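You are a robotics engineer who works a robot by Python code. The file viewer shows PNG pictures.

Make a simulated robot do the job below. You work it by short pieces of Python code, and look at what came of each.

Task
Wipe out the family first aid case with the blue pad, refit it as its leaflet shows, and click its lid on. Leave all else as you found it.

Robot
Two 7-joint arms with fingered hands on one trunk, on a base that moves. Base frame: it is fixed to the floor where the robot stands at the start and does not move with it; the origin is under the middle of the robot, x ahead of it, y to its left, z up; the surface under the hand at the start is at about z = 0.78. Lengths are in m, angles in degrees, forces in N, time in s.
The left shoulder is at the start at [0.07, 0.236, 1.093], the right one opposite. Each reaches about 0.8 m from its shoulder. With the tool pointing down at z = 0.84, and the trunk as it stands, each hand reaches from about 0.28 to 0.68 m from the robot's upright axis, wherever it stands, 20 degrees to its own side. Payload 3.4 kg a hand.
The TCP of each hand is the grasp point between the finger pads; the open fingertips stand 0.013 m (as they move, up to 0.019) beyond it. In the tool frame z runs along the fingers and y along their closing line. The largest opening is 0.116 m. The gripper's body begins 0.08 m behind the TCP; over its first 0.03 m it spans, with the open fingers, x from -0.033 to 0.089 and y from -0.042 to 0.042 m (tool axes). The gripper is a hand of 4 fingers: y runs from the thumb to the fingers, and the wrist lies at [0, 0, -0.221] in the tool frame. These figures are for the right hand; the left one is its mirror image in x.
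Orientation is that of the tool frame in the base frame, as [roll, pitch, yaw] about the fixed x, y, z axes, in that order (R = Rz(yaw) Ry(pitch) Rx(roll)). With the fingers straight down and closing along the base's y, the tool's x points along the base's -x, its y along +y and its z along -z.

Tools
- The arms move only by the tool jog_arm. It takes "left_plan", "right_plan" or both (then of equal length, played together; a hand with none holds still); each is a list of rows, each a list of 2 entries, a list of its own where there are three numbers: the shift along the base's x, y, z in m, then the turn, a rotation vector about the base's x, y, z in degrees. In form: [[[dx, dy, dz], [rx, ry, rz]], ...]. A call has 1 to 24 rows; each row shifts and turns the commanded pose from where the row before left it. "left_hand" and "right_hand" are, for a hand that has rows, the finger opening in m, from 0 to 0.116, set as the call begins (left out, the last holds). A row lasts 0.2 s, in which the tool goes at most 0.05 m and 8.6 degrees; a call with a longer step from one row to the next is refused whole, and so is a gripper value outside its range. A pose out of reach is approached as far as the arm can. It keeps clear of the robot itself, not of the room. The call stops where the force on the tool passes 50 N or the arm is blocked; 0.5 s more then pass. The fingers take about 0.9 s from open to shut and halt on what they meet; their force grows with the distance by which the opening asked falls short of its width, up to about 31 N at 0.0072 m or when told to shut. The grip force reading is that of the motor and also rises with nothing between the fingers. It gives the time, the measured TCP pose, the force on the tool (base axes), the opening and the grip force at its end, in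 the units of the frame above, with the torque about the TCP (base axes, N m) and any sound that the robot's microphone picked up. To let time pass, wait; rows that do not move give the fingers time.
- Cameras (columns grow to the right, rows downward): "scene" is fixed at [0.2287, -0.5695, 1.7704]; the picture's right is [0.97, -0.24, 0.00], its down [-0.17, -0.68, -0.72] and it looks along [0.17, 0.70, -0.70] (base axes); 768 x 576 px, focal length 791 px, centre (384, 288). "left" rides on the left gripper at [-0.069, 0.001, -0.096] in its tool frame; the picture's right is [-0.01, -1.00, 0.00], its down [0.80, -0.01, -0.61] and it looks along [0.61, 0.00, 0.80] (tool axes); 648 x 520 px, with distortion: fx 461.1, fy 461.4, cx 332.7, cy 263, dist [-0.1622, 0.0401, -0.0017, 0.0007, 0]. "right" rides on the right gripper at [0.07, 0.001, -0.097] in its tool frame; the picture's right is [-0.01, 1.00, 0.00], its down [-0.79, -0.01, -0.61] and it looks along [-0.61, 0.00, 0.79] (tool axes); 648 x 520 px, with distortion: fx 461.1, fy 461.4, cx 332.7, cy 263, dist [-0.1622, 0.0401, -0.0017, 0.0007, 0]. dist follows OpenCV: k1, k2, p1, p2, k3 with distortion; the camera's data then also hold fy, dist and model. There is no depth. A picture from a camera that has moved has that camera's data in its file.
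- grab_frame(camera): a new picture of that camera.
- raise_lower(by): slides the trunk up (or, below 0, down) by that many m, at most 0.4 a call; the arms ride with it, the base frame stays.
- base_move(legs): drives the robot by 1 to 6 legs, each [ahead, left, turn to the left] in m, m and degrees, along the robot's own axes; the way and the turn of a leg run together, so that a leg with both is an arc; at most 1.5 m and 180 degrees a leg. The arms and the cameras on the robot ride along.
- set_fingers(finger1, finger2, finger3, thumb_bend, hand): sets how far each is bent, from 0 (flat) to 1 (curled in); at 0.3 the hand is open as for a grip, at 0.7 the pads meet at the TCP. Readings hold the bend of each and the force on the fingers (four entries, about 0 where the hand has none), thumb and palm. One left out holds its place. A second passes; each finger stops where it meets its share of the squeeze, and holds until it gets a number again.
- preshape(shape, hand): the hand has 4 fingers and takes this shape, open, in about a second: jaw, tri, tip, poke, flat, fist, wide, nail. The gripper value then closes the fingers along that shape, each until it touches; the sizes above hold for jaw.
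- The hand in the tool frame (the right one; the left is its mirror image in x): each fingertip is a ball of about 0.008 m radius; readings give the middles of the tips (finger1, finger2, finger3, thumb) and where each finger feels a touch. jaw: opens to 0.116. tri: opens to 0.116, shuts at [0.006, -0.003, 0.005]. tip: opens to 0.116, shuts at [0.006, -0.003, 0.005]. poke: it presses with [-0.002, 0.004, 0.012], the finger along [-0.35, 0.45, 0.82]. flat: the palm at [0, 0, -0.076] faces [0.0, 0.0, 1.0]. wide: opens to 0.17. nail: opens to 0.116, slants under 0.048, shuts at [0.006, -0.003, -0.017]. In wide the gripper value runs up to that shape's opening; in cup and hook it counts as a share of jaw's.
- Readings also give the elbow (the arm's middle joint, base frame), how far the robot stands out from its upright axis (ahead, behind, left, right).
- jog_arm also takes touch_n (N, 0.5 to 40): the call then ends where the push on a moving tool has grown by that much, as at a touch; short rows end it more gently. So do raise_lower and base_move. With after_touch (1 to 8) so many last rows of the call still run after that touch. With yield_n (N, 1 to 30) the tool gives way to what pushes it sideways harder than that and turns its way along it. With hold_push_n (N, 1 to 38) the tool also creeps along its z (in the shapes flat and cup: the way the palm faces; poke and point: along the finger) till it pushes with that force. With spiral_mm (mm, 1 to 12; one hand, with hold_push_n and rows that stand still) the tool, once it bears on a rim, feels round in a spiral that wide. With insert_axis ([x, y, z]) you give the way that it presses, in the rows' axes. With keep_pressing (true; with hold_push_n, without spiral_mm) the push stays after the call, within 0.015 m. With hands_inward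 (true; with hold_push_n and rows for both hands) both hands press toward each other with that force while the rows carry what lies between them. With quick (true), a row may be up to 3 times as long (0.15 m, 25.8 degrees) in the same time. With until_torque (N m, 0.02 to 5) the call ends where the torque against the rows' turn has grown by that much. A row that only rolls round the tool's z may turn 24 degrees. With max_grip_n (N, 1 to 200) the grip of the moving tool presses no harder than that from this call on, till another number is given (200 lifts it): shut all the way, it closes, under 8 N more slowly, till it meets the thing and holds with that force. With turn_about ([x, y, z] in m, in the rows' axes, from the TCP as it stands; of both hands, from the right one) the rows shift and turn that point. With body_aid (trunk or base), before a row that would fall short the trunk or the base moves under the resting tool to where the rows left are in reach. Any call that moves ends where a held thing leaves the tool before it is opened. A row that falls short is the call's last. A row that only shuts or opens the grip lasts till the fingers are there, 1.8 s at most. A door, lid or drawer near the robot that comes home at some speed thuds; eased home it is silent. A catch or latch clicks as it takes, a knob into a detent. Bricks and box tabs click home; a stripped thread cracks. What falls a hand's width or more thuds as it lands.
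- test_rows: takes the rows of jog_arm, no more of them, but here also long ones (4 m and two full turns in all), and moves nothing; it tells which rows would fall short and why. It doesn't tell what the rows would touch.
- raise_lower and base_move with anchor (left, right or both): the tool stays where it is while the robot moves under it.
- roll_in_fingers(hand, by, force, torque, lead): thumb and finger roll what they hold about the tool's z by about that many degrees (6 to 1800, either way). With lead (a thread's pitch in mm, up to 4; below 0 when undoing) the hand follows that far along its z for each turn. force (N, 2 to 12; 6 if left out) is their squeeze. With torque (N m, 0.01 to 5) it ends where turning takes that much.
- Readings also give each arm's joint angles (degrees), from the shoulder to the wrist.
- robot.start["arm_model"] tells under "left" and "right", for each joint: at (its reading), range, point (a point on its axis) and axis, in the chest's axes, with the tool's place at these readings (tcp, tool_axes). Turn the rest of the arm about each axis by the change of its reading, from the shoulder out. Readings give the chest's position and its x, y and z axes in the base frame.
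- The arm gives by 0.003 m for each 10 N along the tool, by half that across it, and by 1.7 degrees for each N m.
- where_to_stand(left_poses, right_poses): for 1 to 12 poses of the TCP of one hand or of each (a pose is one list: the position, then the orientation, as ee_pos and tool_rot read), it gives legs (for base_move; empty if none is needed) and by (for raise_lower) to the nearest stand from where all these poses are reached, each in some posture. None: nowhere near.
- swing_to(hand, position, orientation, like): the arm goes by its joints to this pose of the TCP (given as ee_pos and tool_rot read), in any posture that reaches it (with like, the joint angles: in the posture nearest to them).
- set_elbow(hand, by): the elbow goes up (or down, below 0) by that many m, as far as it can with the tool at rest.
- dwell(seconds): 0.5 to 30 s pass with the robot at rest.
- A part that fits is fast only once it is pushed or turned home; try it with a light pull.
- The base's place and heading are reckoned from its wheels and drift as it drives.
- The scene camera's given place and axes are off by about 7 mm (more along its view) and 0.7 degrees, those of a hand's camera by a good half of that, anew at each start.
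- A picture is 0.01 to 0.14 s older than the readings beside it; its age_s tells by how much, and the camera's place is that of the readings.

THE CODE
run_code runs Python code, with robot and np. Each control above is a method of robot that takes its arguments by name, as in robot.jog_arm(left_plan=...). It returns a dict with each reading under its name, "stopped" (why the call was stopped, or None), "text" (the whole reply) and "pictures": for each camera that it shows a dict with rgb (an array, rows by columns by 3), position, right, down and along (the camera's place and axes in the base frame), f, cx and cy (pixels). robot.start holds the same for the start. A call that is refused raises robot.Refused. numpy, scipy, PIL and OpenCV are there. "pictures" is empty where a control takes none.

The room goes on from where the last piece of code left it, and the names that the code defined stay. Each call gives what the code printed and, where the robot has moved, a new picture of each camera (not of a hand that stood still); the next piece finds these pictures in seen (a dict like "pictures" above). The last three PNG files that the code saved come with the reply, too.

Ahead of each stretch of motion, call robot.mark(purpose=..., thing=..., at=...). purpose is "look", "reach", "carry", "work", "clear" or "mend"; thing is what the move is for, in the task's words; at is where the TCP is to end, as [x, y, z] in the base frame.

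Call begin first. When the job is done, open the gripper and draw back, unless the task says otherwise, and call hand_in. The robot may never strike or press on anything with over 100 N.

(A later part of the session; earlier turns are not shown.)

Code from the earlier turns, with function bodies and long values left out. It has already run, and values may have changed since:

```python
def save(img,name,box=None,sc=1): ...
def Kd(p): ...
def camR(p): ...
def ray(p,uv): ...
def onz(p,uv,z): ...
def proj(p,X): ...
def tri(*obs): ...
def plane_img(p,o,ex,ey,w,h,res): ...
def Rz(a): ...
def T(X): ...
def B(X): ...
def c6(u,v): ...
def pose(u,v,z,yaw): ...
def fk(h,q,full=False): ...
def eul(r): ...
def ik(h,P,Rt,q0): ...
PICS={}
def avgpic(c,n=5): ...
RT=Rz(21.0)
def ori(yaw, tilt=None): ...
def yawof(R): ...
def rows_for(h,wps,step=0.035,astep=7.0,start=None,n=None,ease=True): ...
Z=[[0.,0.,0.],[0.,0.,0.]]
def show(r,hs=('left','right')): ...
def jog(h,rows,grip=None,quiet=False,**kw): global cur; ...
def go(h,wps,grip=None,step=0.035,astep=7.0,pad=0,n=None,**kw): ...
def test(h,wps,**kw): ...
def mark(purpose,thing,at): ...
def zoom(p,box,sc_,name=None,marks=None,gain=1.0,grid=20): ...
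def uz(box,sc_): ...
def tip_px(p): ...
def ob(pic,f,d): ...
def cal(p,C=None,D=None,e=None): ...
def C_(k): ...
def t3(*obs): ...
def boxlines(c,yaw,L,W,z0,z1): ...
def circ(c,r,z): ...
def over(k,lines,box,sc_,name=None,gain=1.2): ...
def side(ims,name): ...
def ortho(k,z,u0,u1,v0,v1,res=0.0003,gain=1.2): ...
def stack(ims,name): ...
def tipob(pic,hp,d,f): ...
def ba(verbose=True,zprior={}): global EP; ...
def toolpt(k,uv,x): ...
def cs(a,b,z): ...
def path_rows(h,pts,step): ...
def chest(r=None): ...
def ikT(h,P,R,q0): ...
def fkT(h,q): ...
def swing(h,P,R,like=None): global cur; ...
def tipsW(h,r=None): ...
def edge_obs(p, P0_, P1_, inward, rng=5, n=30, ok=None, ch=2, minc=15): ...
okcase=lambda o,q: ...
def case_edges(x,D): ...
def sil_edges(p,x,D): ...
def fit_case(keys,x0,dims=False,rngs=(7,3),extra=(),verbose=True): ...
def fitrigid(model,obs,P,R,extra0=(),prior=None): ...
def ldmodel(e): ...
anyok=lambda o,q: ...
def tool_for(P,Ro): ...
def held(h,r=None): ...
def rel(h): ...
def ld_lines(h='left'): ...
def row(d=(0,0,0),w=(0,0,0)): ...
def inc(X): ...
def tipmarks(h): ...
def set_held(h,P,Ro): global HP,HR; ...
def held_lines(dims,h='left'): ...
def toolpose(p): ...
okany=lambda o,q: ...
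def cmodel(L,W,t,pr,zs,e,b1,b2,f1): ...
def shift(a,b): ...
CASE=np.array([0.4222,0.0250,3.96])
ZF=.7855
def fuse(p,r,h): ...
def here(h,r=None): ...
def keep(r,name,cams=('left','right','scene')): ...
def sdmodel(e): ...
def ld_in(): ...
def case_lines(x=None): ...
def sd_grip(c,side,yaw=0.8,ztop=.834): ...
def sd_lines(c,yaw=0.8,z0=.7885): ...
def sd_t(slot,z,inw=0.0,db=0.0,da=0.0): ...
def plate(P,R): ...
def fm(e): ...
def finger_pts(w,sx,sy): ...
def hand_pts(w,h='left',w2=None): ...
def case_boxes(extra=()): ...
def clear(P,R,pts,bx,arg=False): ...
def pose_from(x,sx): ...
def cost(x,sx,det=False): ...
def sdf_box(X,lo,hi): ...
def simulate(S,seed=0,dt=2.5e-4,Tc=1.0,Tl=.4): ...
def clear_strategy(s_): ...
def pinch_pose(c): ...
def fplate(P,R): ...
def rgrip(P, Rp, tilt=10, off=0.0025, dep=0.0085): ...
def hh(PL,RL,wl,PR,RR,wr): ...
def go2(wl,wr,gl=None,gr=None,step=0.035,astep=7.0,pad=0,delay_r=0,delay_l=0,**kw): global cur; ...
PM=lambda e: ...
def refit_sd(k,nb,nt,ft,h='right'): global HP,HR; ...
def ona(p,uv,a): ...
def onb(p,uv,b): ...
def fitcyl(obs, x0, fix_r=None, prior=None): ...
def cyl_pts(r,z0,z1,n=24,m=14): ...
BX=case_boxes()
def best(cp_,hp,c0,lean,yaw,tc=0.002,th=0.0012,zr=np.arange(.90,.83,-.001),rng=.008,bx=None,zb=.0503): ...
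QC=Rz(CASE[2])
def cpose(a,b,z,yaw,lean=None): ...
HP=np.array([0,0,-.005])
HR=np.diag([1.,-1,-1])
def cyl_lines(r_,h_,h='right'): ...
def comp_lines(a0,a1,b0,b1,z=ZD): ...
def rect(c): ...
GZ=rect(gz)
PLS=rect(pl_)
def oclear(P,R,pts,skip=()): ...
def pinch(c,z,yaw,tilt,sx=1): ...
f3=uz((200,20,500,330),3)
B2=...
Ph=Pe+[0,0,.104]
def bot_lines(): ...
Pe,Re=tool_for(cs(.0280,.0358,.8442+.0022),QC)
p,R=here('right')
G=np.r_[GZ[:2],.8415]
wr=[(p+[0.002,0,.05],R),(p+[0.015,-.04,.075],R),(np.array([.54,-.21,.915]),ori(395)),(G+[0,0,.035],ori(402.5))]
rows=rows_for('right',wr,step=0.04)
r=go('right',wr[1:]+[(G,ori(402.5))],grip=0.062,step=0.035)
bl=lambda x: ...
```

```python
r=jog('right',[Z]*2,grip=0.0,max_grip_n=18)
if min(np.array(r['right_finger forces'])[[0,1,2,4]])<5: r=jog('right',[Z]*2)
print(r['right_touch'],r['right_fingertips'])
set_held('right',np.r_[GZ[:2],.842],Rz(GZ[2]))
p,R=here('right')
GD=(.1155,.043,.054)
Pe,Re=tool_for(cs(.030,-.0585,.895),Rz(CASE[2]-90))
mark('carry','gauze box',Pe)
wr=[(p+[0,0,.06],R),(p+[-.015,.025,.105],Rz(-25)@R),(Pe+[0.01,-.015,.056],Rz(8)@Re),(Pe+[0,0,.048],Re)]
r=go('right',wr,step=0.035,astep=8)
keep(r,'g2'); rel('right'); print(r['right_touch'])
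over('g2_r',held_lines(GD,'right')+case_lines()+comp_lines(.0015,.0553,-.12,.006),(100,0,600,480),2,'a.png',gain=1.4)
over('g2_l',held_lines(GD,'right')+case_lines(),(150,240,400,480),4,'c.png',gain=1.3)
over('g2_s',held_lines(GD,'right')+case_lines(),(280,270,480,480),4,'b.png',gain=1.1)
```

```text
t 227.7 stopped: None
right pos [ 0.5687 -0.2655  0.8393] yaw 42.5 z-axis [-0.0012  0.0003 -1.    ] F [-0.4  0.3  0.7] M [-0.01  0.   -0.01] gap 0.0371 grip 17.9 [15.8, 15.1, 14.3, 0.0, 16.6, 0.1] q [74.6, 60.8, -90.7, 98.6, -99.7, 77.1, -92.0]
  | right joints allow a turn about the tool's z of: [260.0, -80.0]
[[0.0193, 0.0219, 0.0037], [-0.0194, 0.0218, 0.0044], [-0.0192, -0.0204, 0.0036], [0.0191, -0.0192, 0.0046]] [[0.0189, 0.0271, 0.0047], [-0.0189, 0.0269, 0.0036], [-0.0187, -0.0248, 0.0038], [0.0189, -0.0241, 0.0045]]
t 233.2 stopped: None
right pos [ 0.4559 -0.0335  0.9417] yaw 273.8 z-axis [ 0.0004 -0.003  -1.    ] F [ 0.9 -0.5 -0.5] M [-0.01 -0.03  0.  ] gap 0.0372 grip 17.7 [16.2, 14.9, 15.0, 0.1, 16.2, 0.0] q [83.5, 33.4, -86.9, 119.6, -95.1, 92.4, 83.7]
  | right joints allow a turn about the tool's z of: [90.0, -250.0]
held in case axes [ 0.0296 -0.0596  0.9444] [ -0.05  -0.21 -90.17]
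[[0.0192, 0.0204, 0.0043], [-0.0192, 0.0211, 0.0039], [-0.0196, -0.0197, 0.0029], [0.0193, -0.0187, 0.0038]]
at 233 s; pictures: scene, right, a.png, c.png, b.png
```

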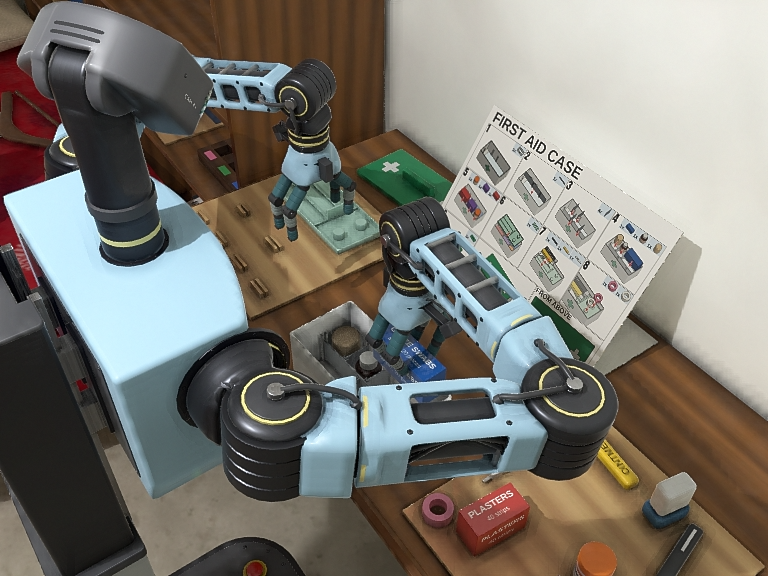

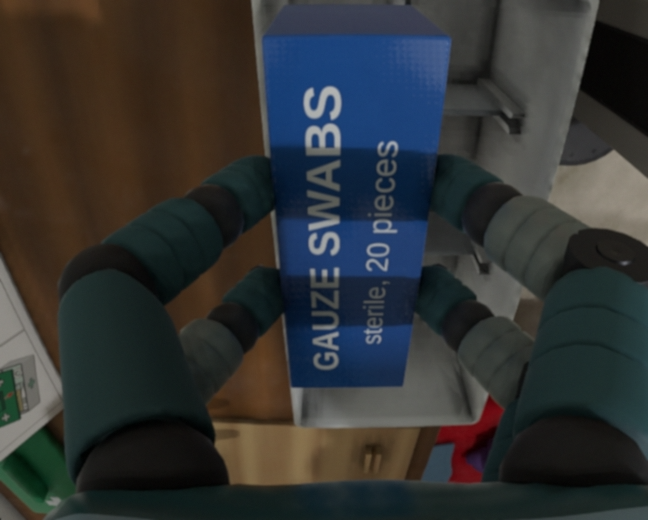

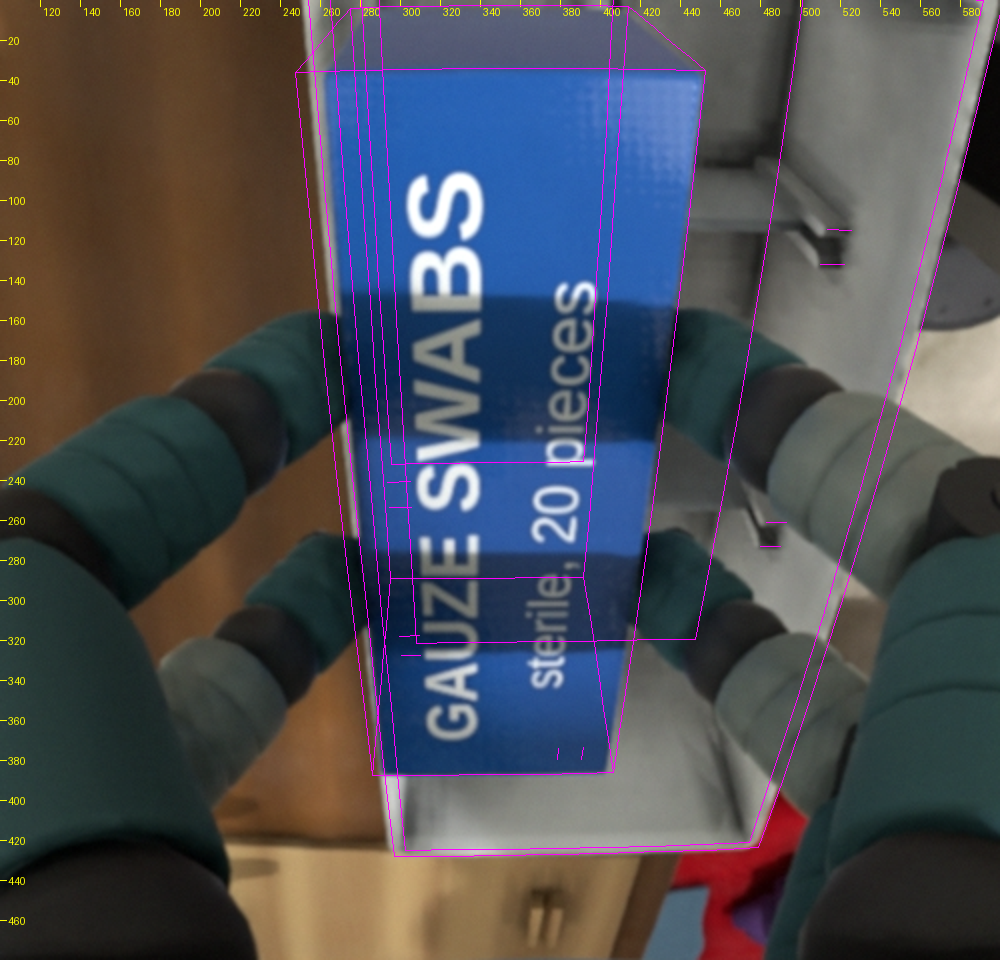

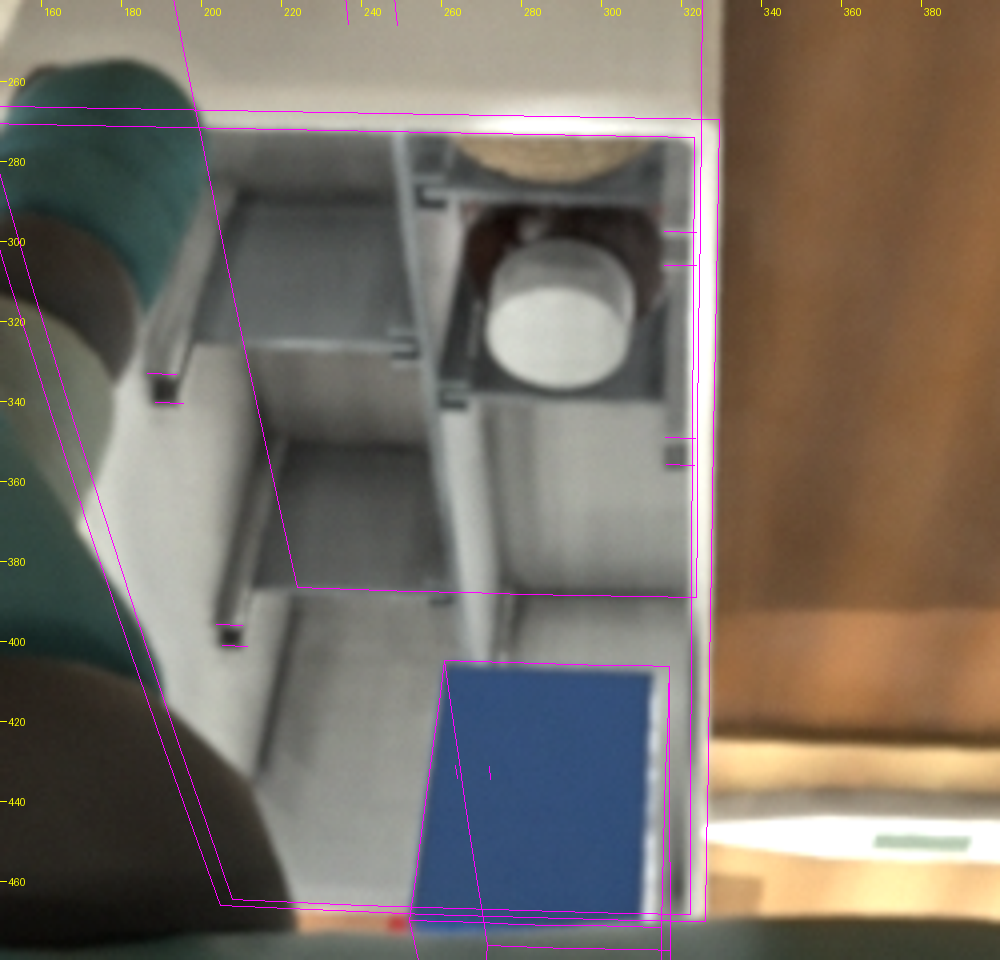

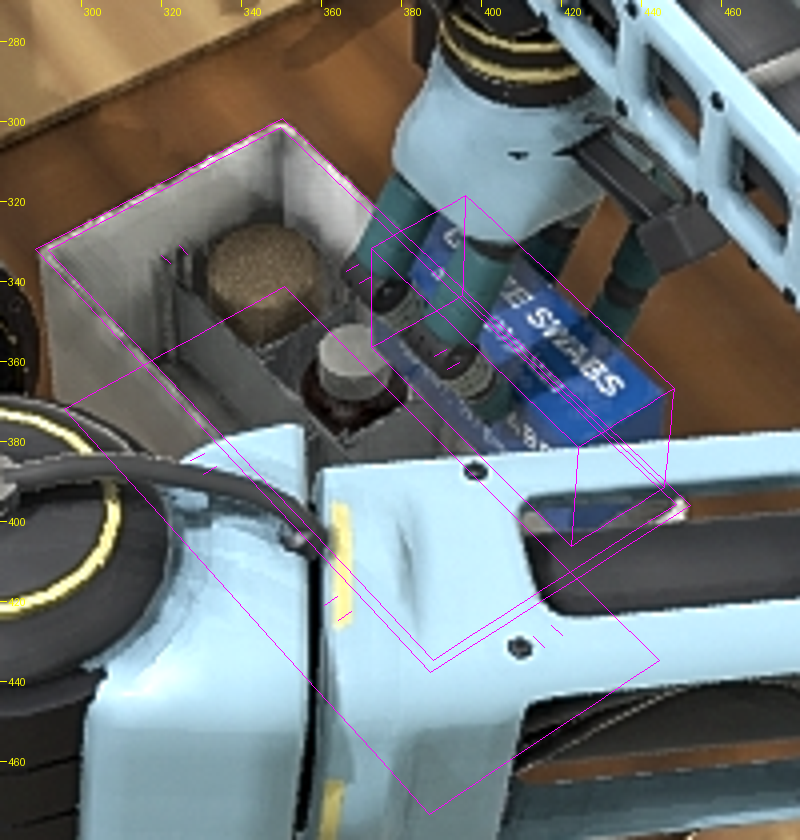

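```python
def refit_box(k,dims,pts,h='right'):
    global HP,HR
    p=PICS[k]; pg,Rg=T(p['ee']),RT.T@eul(p['rot']); L,W,H=dims
    # box +x = toward the camera side; +y = picture left
    M=lambda e:{n:((L/2 if n[0]=='n' else -L/2),(1 if n[2]=='l' else -1)*(W/2+e[0]*1e-3),(0 if n[1]=='t' else -H)) for n in pts}
    Ph,Rh=fitrigid(M,[(k,n,np.array(uv,float)) for n,uv in pts.items()],pg+Rg@HP,Rg@HR,extra0=np.array([-1.]),prior=np.array([3,3,2,3,2,3.]))
    HP=Rg.T@(Ph-pg); HR=Rg.T@Rh; rel(h)
f2=uz((100,0,600,480),2)
refit_box('g2_r',GD,dict(ntl=f2(325,71),ntr=f2(704,71),ftl=f2(384,775),ftr=f2(605,773),nbl=(287,4),nbr=(414,4)))
print(HP)
Pe,Re=tool_for(cs(.0295,-.0587,.8955),Rz(CASE[2]-90))
print(inc(Pe),clear(inc(Pe),QC.T@Re,hand_pts(.0265,'right'),BX,True),clear(inc(Pe),QC.T@Re,hand_pts(.035,'right'),BX,True))
r=go('right',[(Pe,Re)],step=0.012,touch_n=2.5)
keep(r,'g3'); rel('right')
over('g3_r',held_lines(GD,'right')+case_lines()+comp_lines(.0015,.0553,-.12,.006),(100,0,600,480),2,'a.png',gain=1.4)
over('g3_l',held_lines(GD,'right')+case_lines(),(150,240,400,480),4,'c.png',gain=1.3)
```

```text
res [('ntl', [0.3, -0.6]), ('ntr', [-0.5, 0.8]), ('ftl', [0.0, -0.5]), ('ftr', [0.7, 0.7]), ('nbl', [-0.7, -0.5]), ('nbr', [0.2, 0.2])] extra [-1.6215]
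held in case axes [ 0.0287 -0.0595  0.9441] [ -0.42   0.   -90.7 ]
[-0.0011  0.0009 -0.0024]
[ 0.0304 -0.0598  0.8931] (np.float64(0.0007), array([-0.019, -0.026,  0.004,  0.008]), [[0.055, -0.124, 0.78], [0.059, 0.124, 0.88]]) (np.float64(0.0028), array([-0.019, -0.035,  0.004,  0.008]), [[0.055, -0.124, 0.78], [0.059, 0.124, 0.88]])
t 235.7 stopped: None
right pos [ 0.4566 -0.0326  0.8931] yaw 274.8 z-axis [ 0.0111 -0.0042 -0.9999] F [ 0.2 -0.5 -0.8] M [ 0.02 -0.02  0.01] gap 0.0372 grip 17.9 [16.3, 15.0, 15.0, 0.0, 16.2, 0.0] q [79.1, 33.1, -91.6, 118.3, -102.4, 87.9, 82.3]
  | right joints allow a turn about the tool's z of: [90.0, -250.0]
held in case axes [ 0.0294 -0.0587  0.8955] [  0.19  -0.11 -89.62]
at 236 s; pictures: scene, right, a.png, c.png
```

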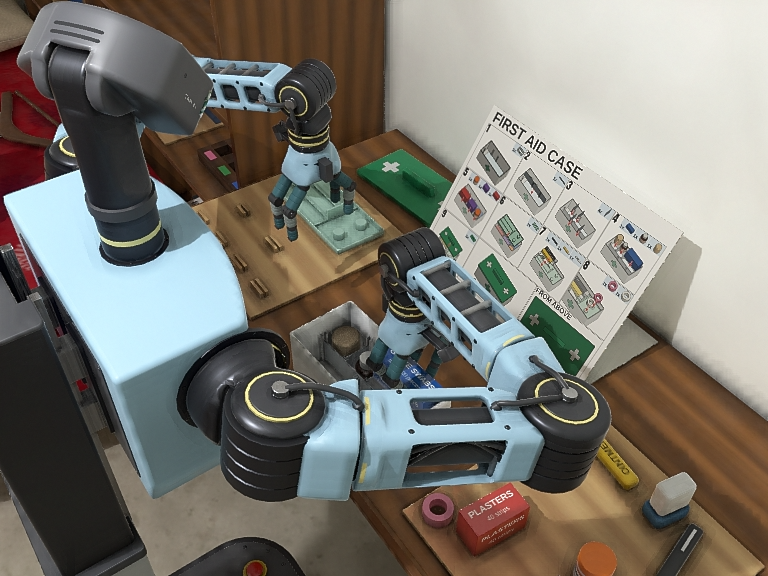

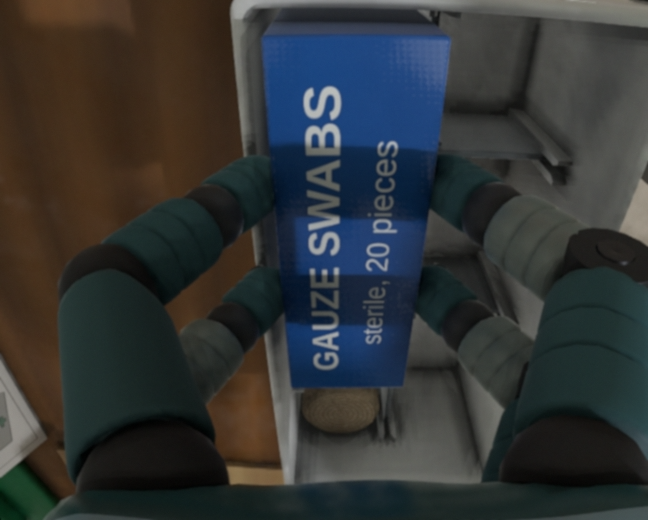

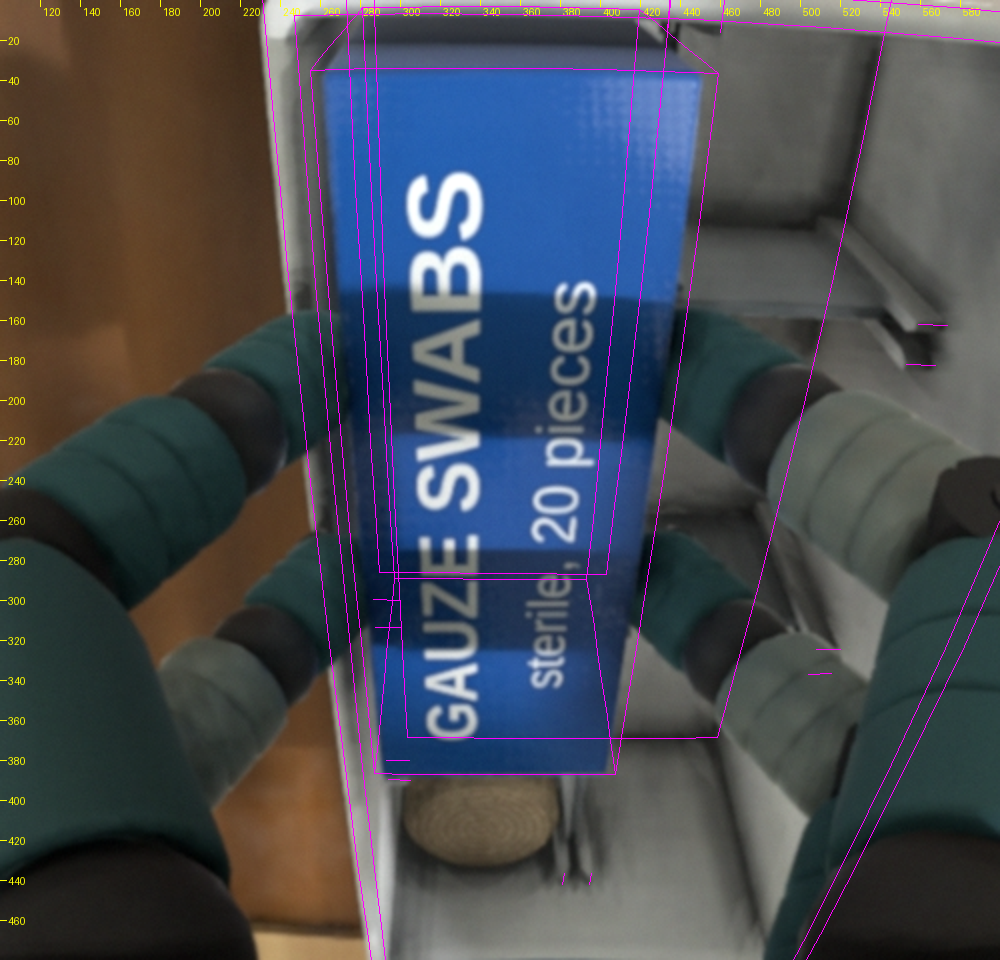

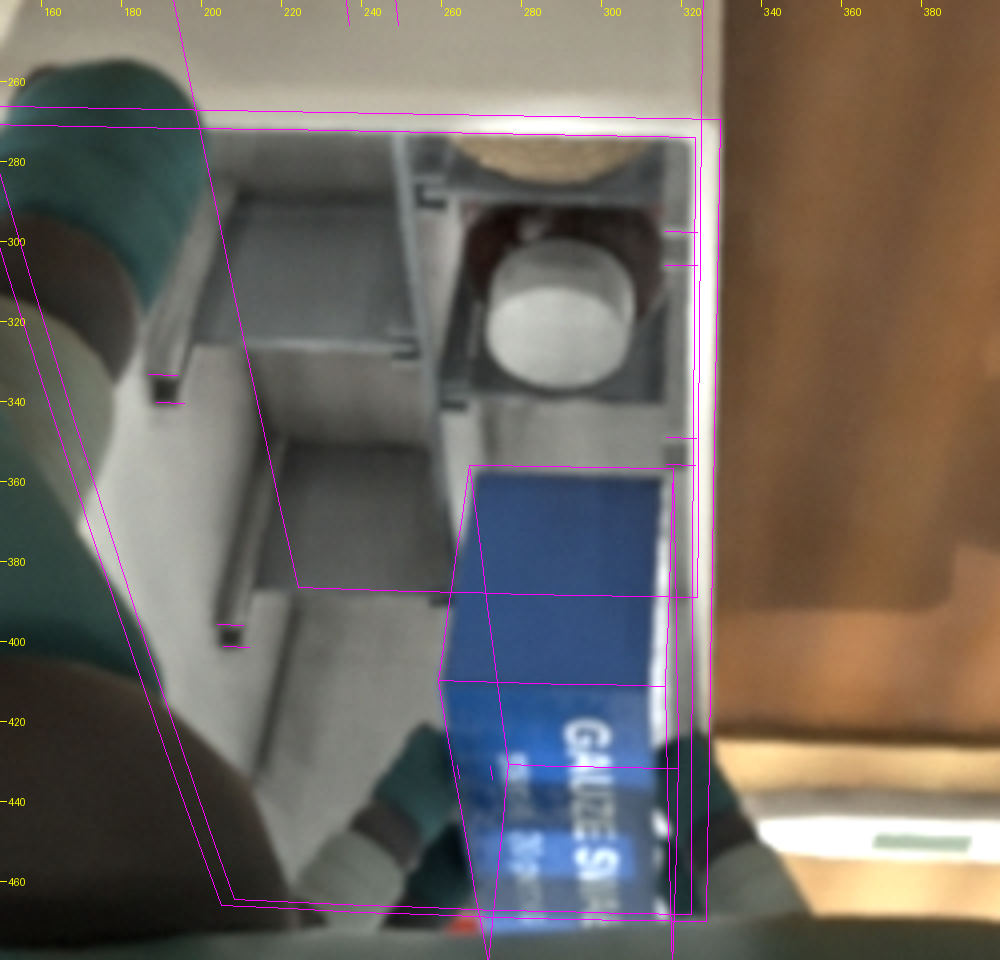

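```python
mark('clear','gauze box',here('right')[0]+[0,-.03,.04])
r=jog('right',[Z]*2,grip=0.07)
keep(r,'g4')
gl=[cs(0,0,0)+l@QC.T for l in boxlines(np.array([.0295,-.0587]),90,.1155,.043,ZF,ZF+.054)]
over('g4_r',gl,(100,0,600,480),2,'a.png',gain=1.5)
over('g4_l',gl,(150,240,400,480),4,'c.png',gain=1.3)
```

```text
t 237.1 stopped: None
right pos [ 0.4555 -0.0326  0.8922] yaw 274.9 z-axis [ 0.011  -0.0045 -0.9999] F [ 0.7 -0.4 -0.2] M [-0.03 -0.03  0.01] gap 0.07 grip 0.0 [0.0, 0.1, 0.0, 0.0, 0.0, 0.0] q [79.0, 33.0, -91.6, 118.3, -102.5, 87.9, 82.4]
  | right joints allow a turn about the tool's z of: [90.0, -250.0]
at 237 s; pictures: scene, right, a.png, c.png
```

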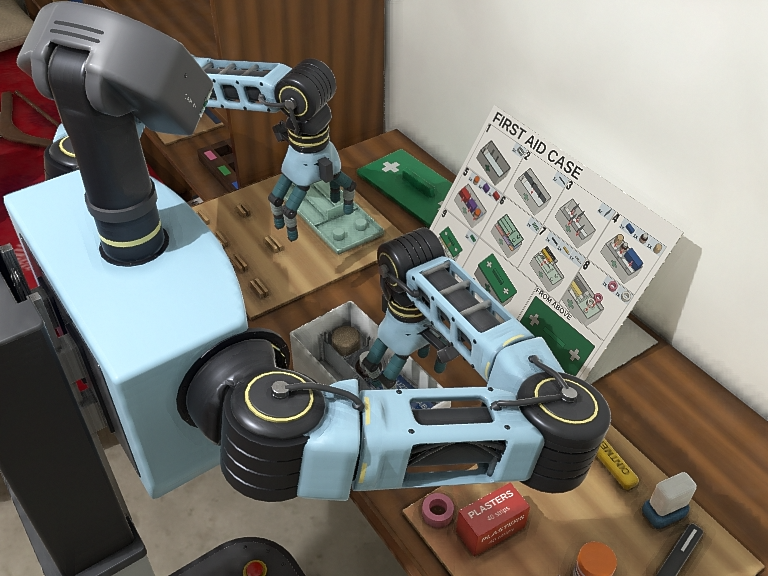

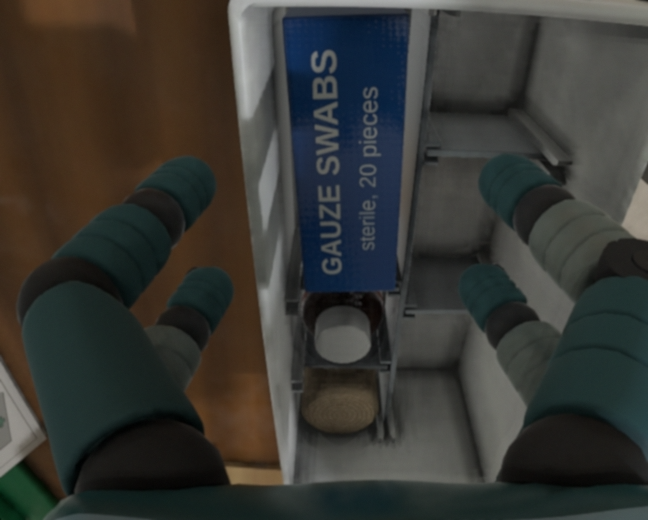

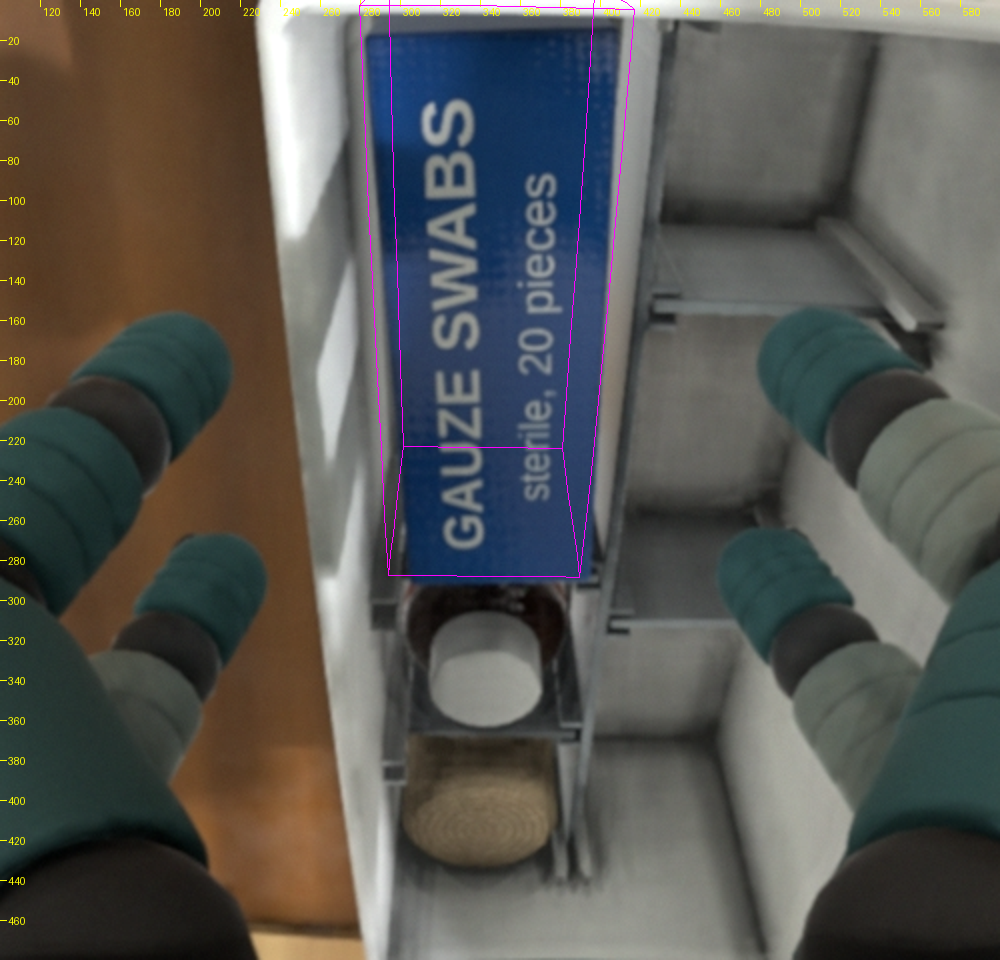

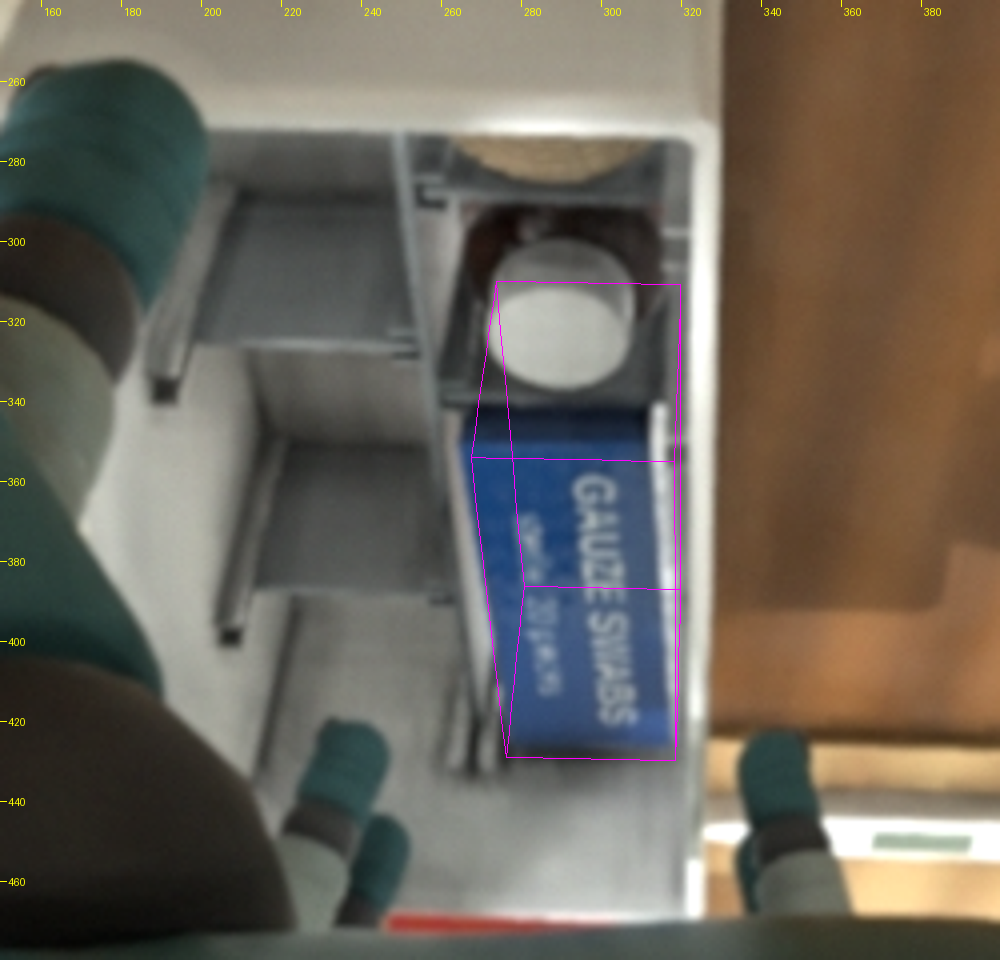

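```python
print(inc(t3(('g4_r',(305,292)),('g4_l',(312,350.5)))[0]),inc(t3(('g4_r',(395,290.5)),('g4_l',(265,350)))[0]))
p,R=here('right')
G=np.r_[PLS[:2],.8415]
mark('reach','plasters box',G)
wr=[(p+[0,-.01,.022],R),(np.array([.448,-.16,.915]),ori(325)),(G+[0,0.003,.035],ori(355)),(G,ori(PLS[2]+180))]
r=go('right',wr,grip=0.062,step=0.035,astep=8)
keep(r,'q1')
over('q1_r',bl(PLS)+tipmarks('right'),(100,0,600,480),2,'a.png',gain=1.4)
zoom(avgpic('scene',4),(280,290,460,480),5,'b.png',gain=1.2)
```

```text
[0.0459 0.003  0.8381] [0.0056 0.0018 0.8377]
t 240.7 stopped: None
right pos [ 0.4436 -0.2509  0.842 ] yaw 356.6 z-axis [-0.0026 -0.0011 -1.    ] F [-0.1  0.5 -0.2] M [-0.03  0.   -0.04] gap 0.0612 grip 0.0 [0.0, 0.0, 0.0, 0.0, 0.1, 0.0] q [72.5, 78.1, -94.3, 129.2, -106.7, 76.0, -31.7]
  | right joints allow a turn about the tool's z of: [200.0, -140.0]
at 241 s; pictures: scene, right, a.png, b.png
```

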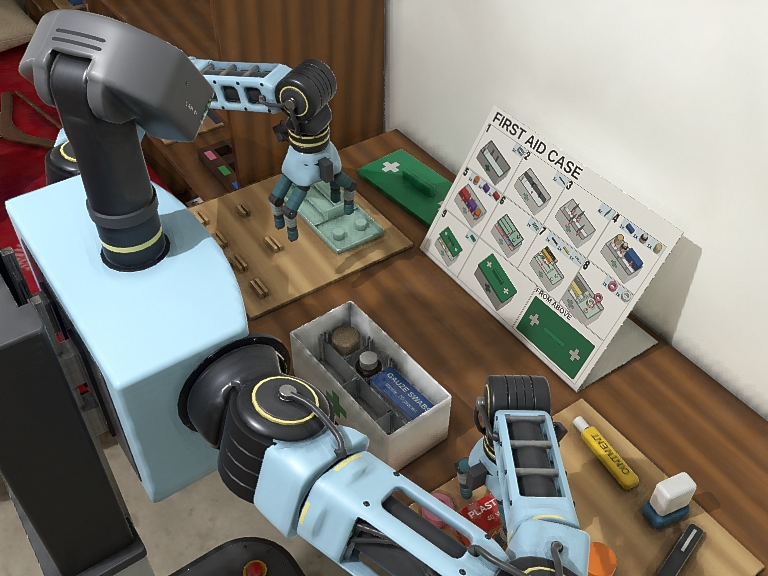

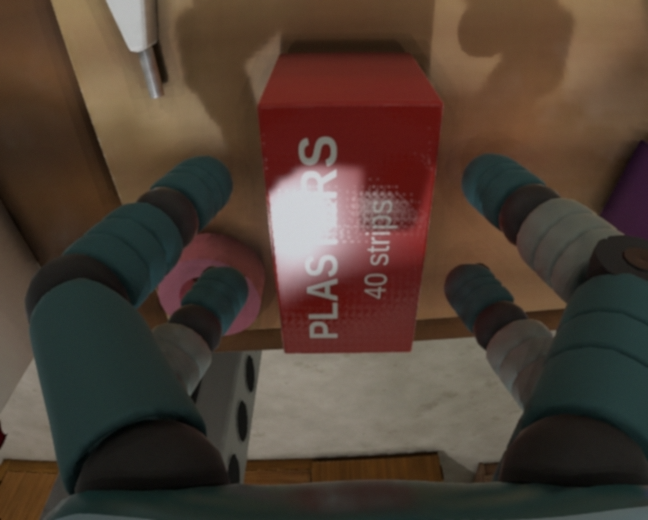

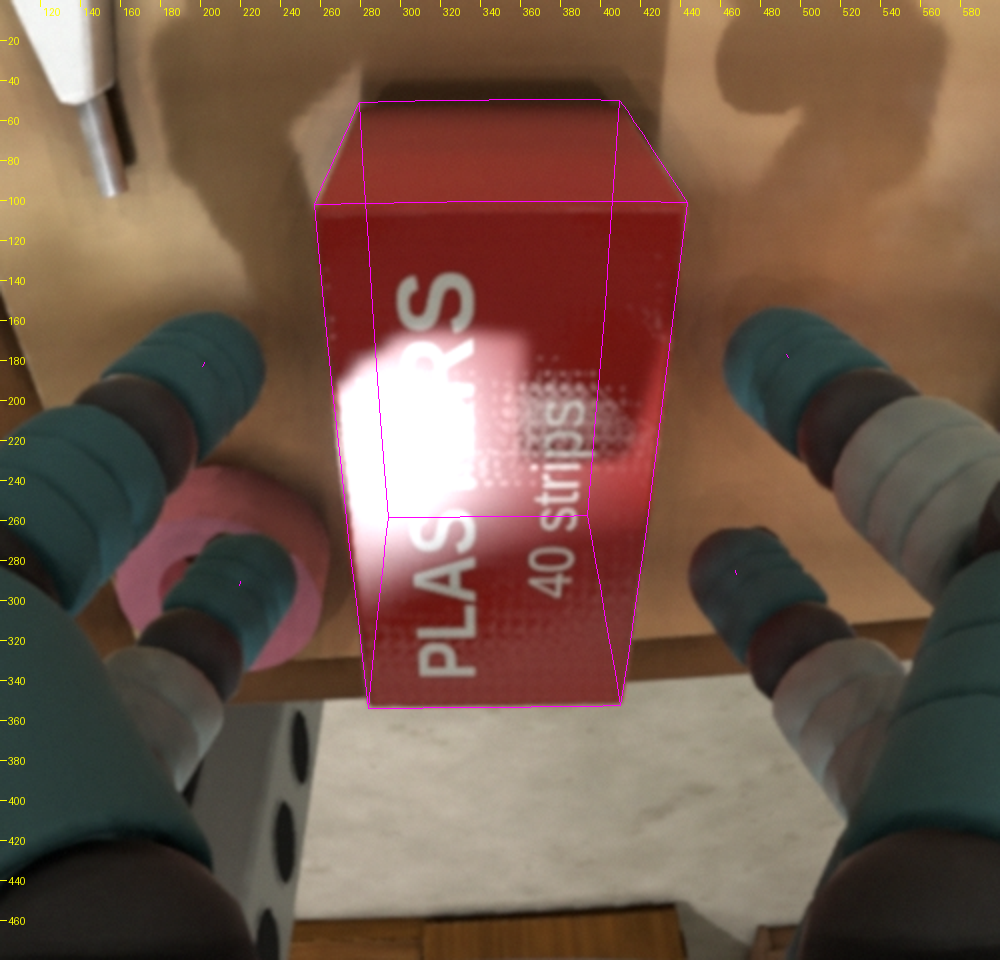

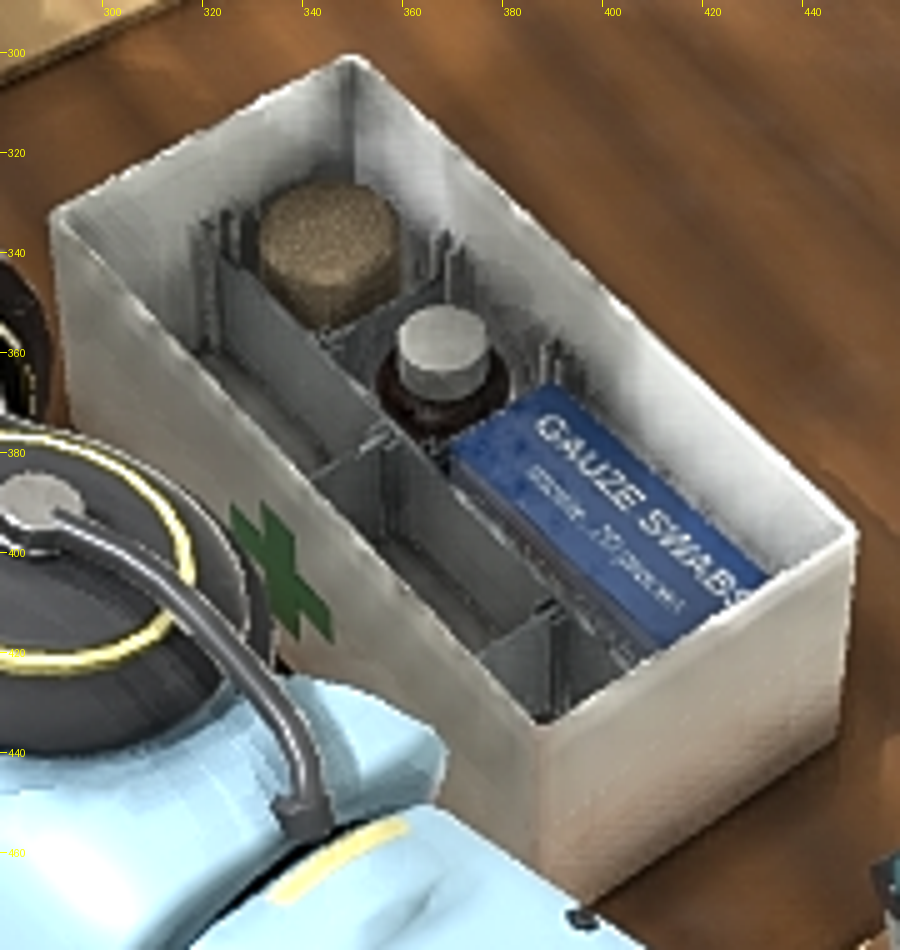

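```python
def grasp(h,n,need=(0,1,2,4),thr=4):
    r=jog(h,[Z]*2,grip=0.0,max_grip_n=n,quiet=True)
    for i in range(3):
        if min(np.array(r[h+'_finger forces'])[list(need)])>=thr: break
        r=jog(h,[Z]*2,quiet=True)
    show(r,(h,)); print(r[h+'_touch'],r[h+'_fingertips']); return r
r=grasp('right',11)
PD=(.084,.042,.054)
set_held('right',np.r_[PLS[0]-.0005,PLS[1],.842],Rz(PLS[2]+180))
p,R=here('right')
Pe,Re=tool_for(cs(-.0297,.0735,.894),Rz(CASE[2]-90))
mark('carry','plasters box',Pe)
wr=[(p+[0,0,.06],R),(p+[-.005,.035,.107],Rz(-15)@R),(Pe+[0.01,-.10,.057],Rz(20)@Re),(Pe+[0,0,.048],Re)]
test('right',wr,step=0.035,astep=8)
r=go('right',wr,step=0.035,astep=8)
keep(r,'q2'); rel('right'); print(r['right_touch'])
over('q2_r',held_lines(PD,'right')+case_lines()+comp_lines(-.0553,-.0015,.0239,.12),(100,0,600,480),2,'a.png',gain=1.4)
over('q2_l',held_lines(PD,'right')+case_lines(),(100,220,350,480),4,'c.png',gain=1.3)
```

```text
t 242.5 stopped: None
right pos [ 0.4431 -0.2506  0.8426] yaw 356.6 z-axis [-0.003  -0.0007 -1.    ] F [-0.2 -0.2 -0.1] M [-0.01 -0.02  0.02] gap 0.0392 grip 11.1 [10.1, 9.6, 9.2, 0.1, 10.6, 0.0] q [72.5, 77.9, -94.3, 129.2, -106.8, 76.0, -31.5]
  | right joints allow a turn about the tool's z of: [200.0, -140.0]
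[[0.0187, 0.0226, 0.0046], [-0.0193, 0.0221, 0.0042], [-0.0195, -0.0211, 0.0042], [0.0191, -0.0211, 0.0043]] [[0.0184, 0.0272, 0.0052], [-0.0182, 0.0262, 0.004], [-0.0193, -0.0271, 0.0053], [0.0192, -0.0256, 0.004]]
14 every row is in reach
right fingertips at the last pose, as now bent (base frame): [[0.311, 0.199, 0.938], [0.295, 0.234, 0.939], [0.344, 0.257, 0.938], [0.359, 0.222, 0.939]]
t 246.3 stopped: None
right pos [0.388  0.0966 0.9433] yaw 273.6 z-axis [-0.0019 -0.0008 -1.    ] F [ 0.9 -0.1 -0.2] M [ 0.    0.01 -0.01] gap 0.0391 grip 11.0 [9.9, 9.2, 8.9, 0.0, 9.9, 0.1] q [87.0, 5.3, -89.0, 109.3, -92.7, 91.7, 101.9]
  | right joints allow a turn about the tool's z of: [70.0, -270.0]
held in case axes [-0.0296  0.075   0.9427] [ -0.06  -0.21 -90.32]
[[0.019, 0.0216, 0.005], [-0.0191, 0.0218, 0.0033], [-0.0183, -0.0213, 0.0044], [0.0191, -0.0212, 0.0034]]
at 246 s; pictures: scene, right, a.png, c.png
```

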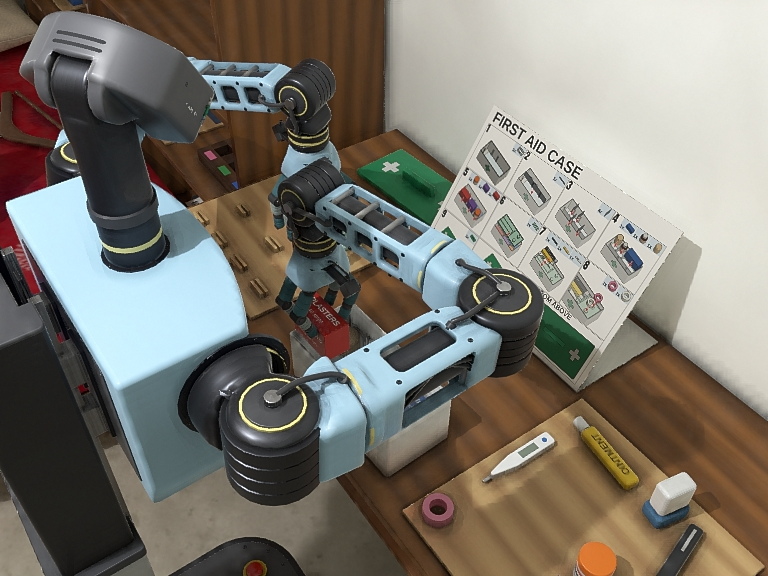

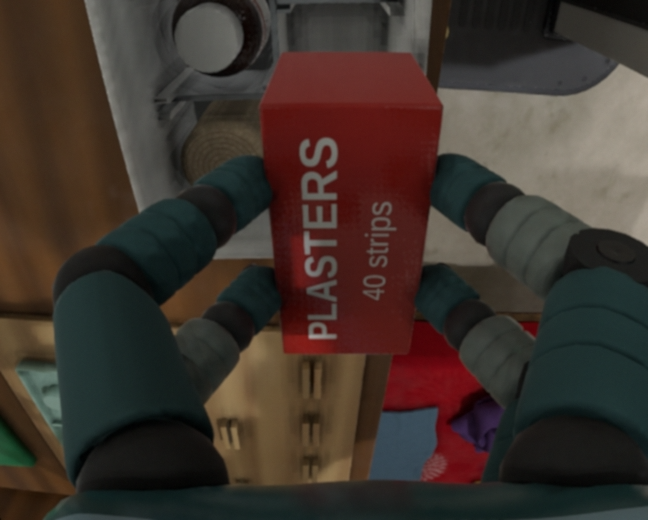

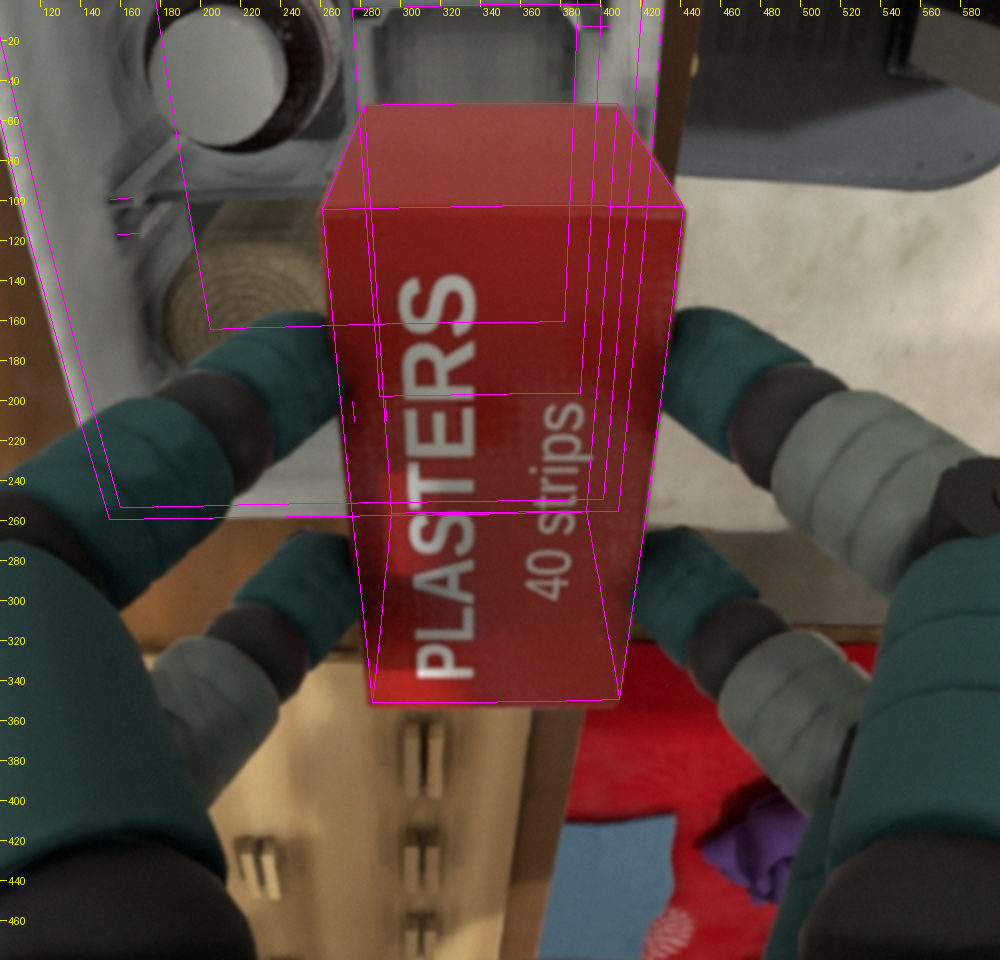

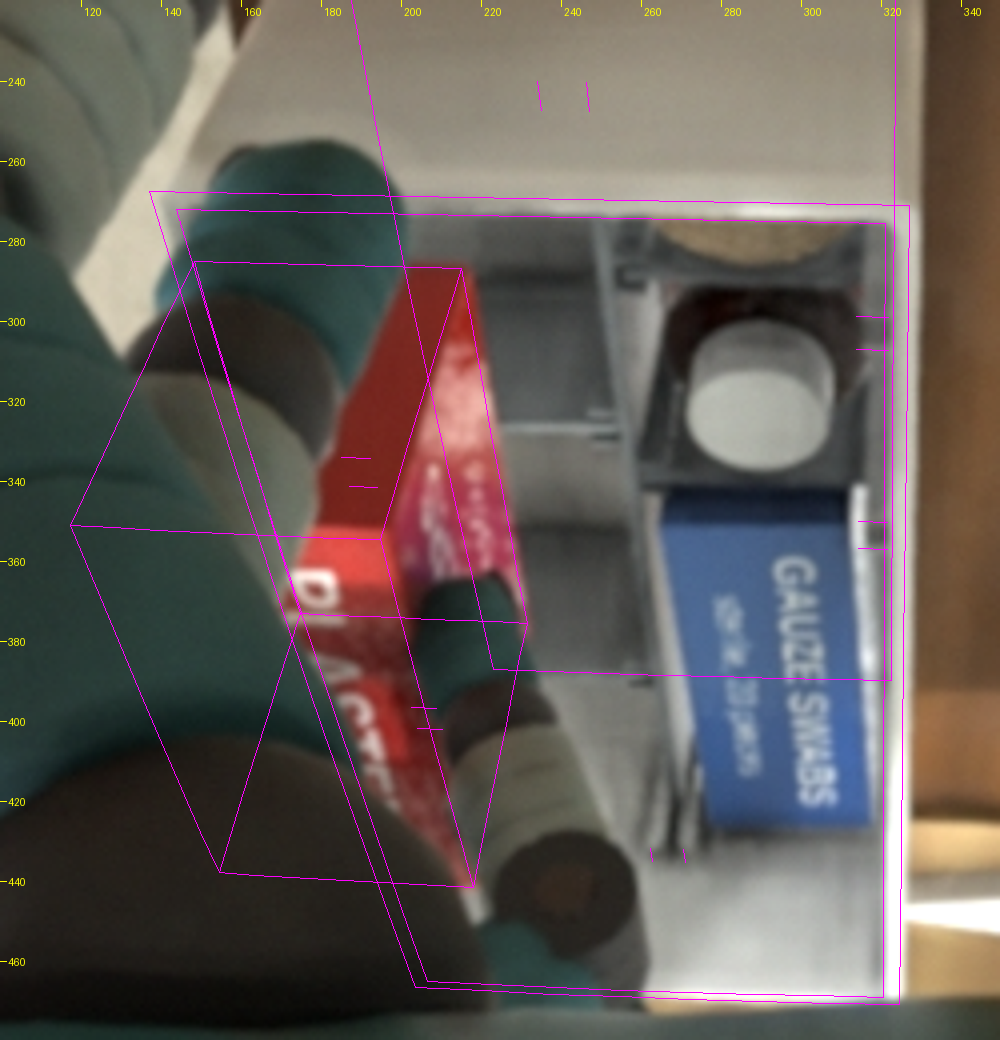

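```python
PD=(.086,.043,.054)
refit_box('q2_r',PD,dict(ntl=f2(320,212),ntr=f2(686,212),ftl=f2(366,708),ftr=f2(619,708),nbl=f2(364,104),nbr=f2(621,105)))
print(HP)
Pe,Re=tool_for(cs(-.0297,.0735,.8935),Rz(CASE[2]-90))
Pe[2]=.8932
print(inc(Pe),clear(inc(Pe),QC.T@Re,hand_pts(.0275,'right'),BX,True))
r=go('right',[(Pe,Re)],step=0.012,touch_n=2.5)
keep(r,'q3'); rel('right')
over('q3_r',held_lines(PD,'right')+case_lines()+comp_lines(-.0553,-.0015,.0239,.12),(100,0,600,480),2,'a.png',gain=1.4)
over('q3_l',held_lines(PD,'right')+case_lines(),(100,220,350,480),4,'c.png',gain=1.3)
```

```text
res [('ntl', [-0.3, -0.3]), ('ntr', [0.3, 0.0]), ('ftl', [1.3, 0.2]), ('ftr', [-1.4, -0.1]), ('nbl', [-0.2, 0.3]), ('nbr', [0.3, -0.1])] extra [-0.1387]
held in case axes [-0.0293  0.0764  0.9425] [ -0.29  -0.68 -90.75]
[-0.0026  0.0002  0.0009]
[-0.0295  0.0709  0.8932] (np.float64(0.0004), array([0.019, 0.028, 0.004, 0.008]), [[-0.059, -0.124, 0.78], [-0.055, 0.124, 0.88]])
t 249.0 stopped: None
right pos [0.3859 0.0923 0.8927] yaw 274.1 z-axis [-0.0006  0.0152 -0.9999] F [0.3 0.4 1.1] M [-0.03  0.02 -0.01] gap 0.0391 grip 10.9 [12.2, 9.0, 9.1, 0.1, 10.4, 0.1] q [82.7, 6.9, -94.8, 110.0, -99.1, 86.3, 101.1]
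  | right joints allow a turn about the tool's z of: [70.0, -270.0]
held in case axes [-0.0317  0.0722  0.8919] [ -0.16   0.24 -90.26]
at 249 s; pictures: scene, right, a.png, c.png
```

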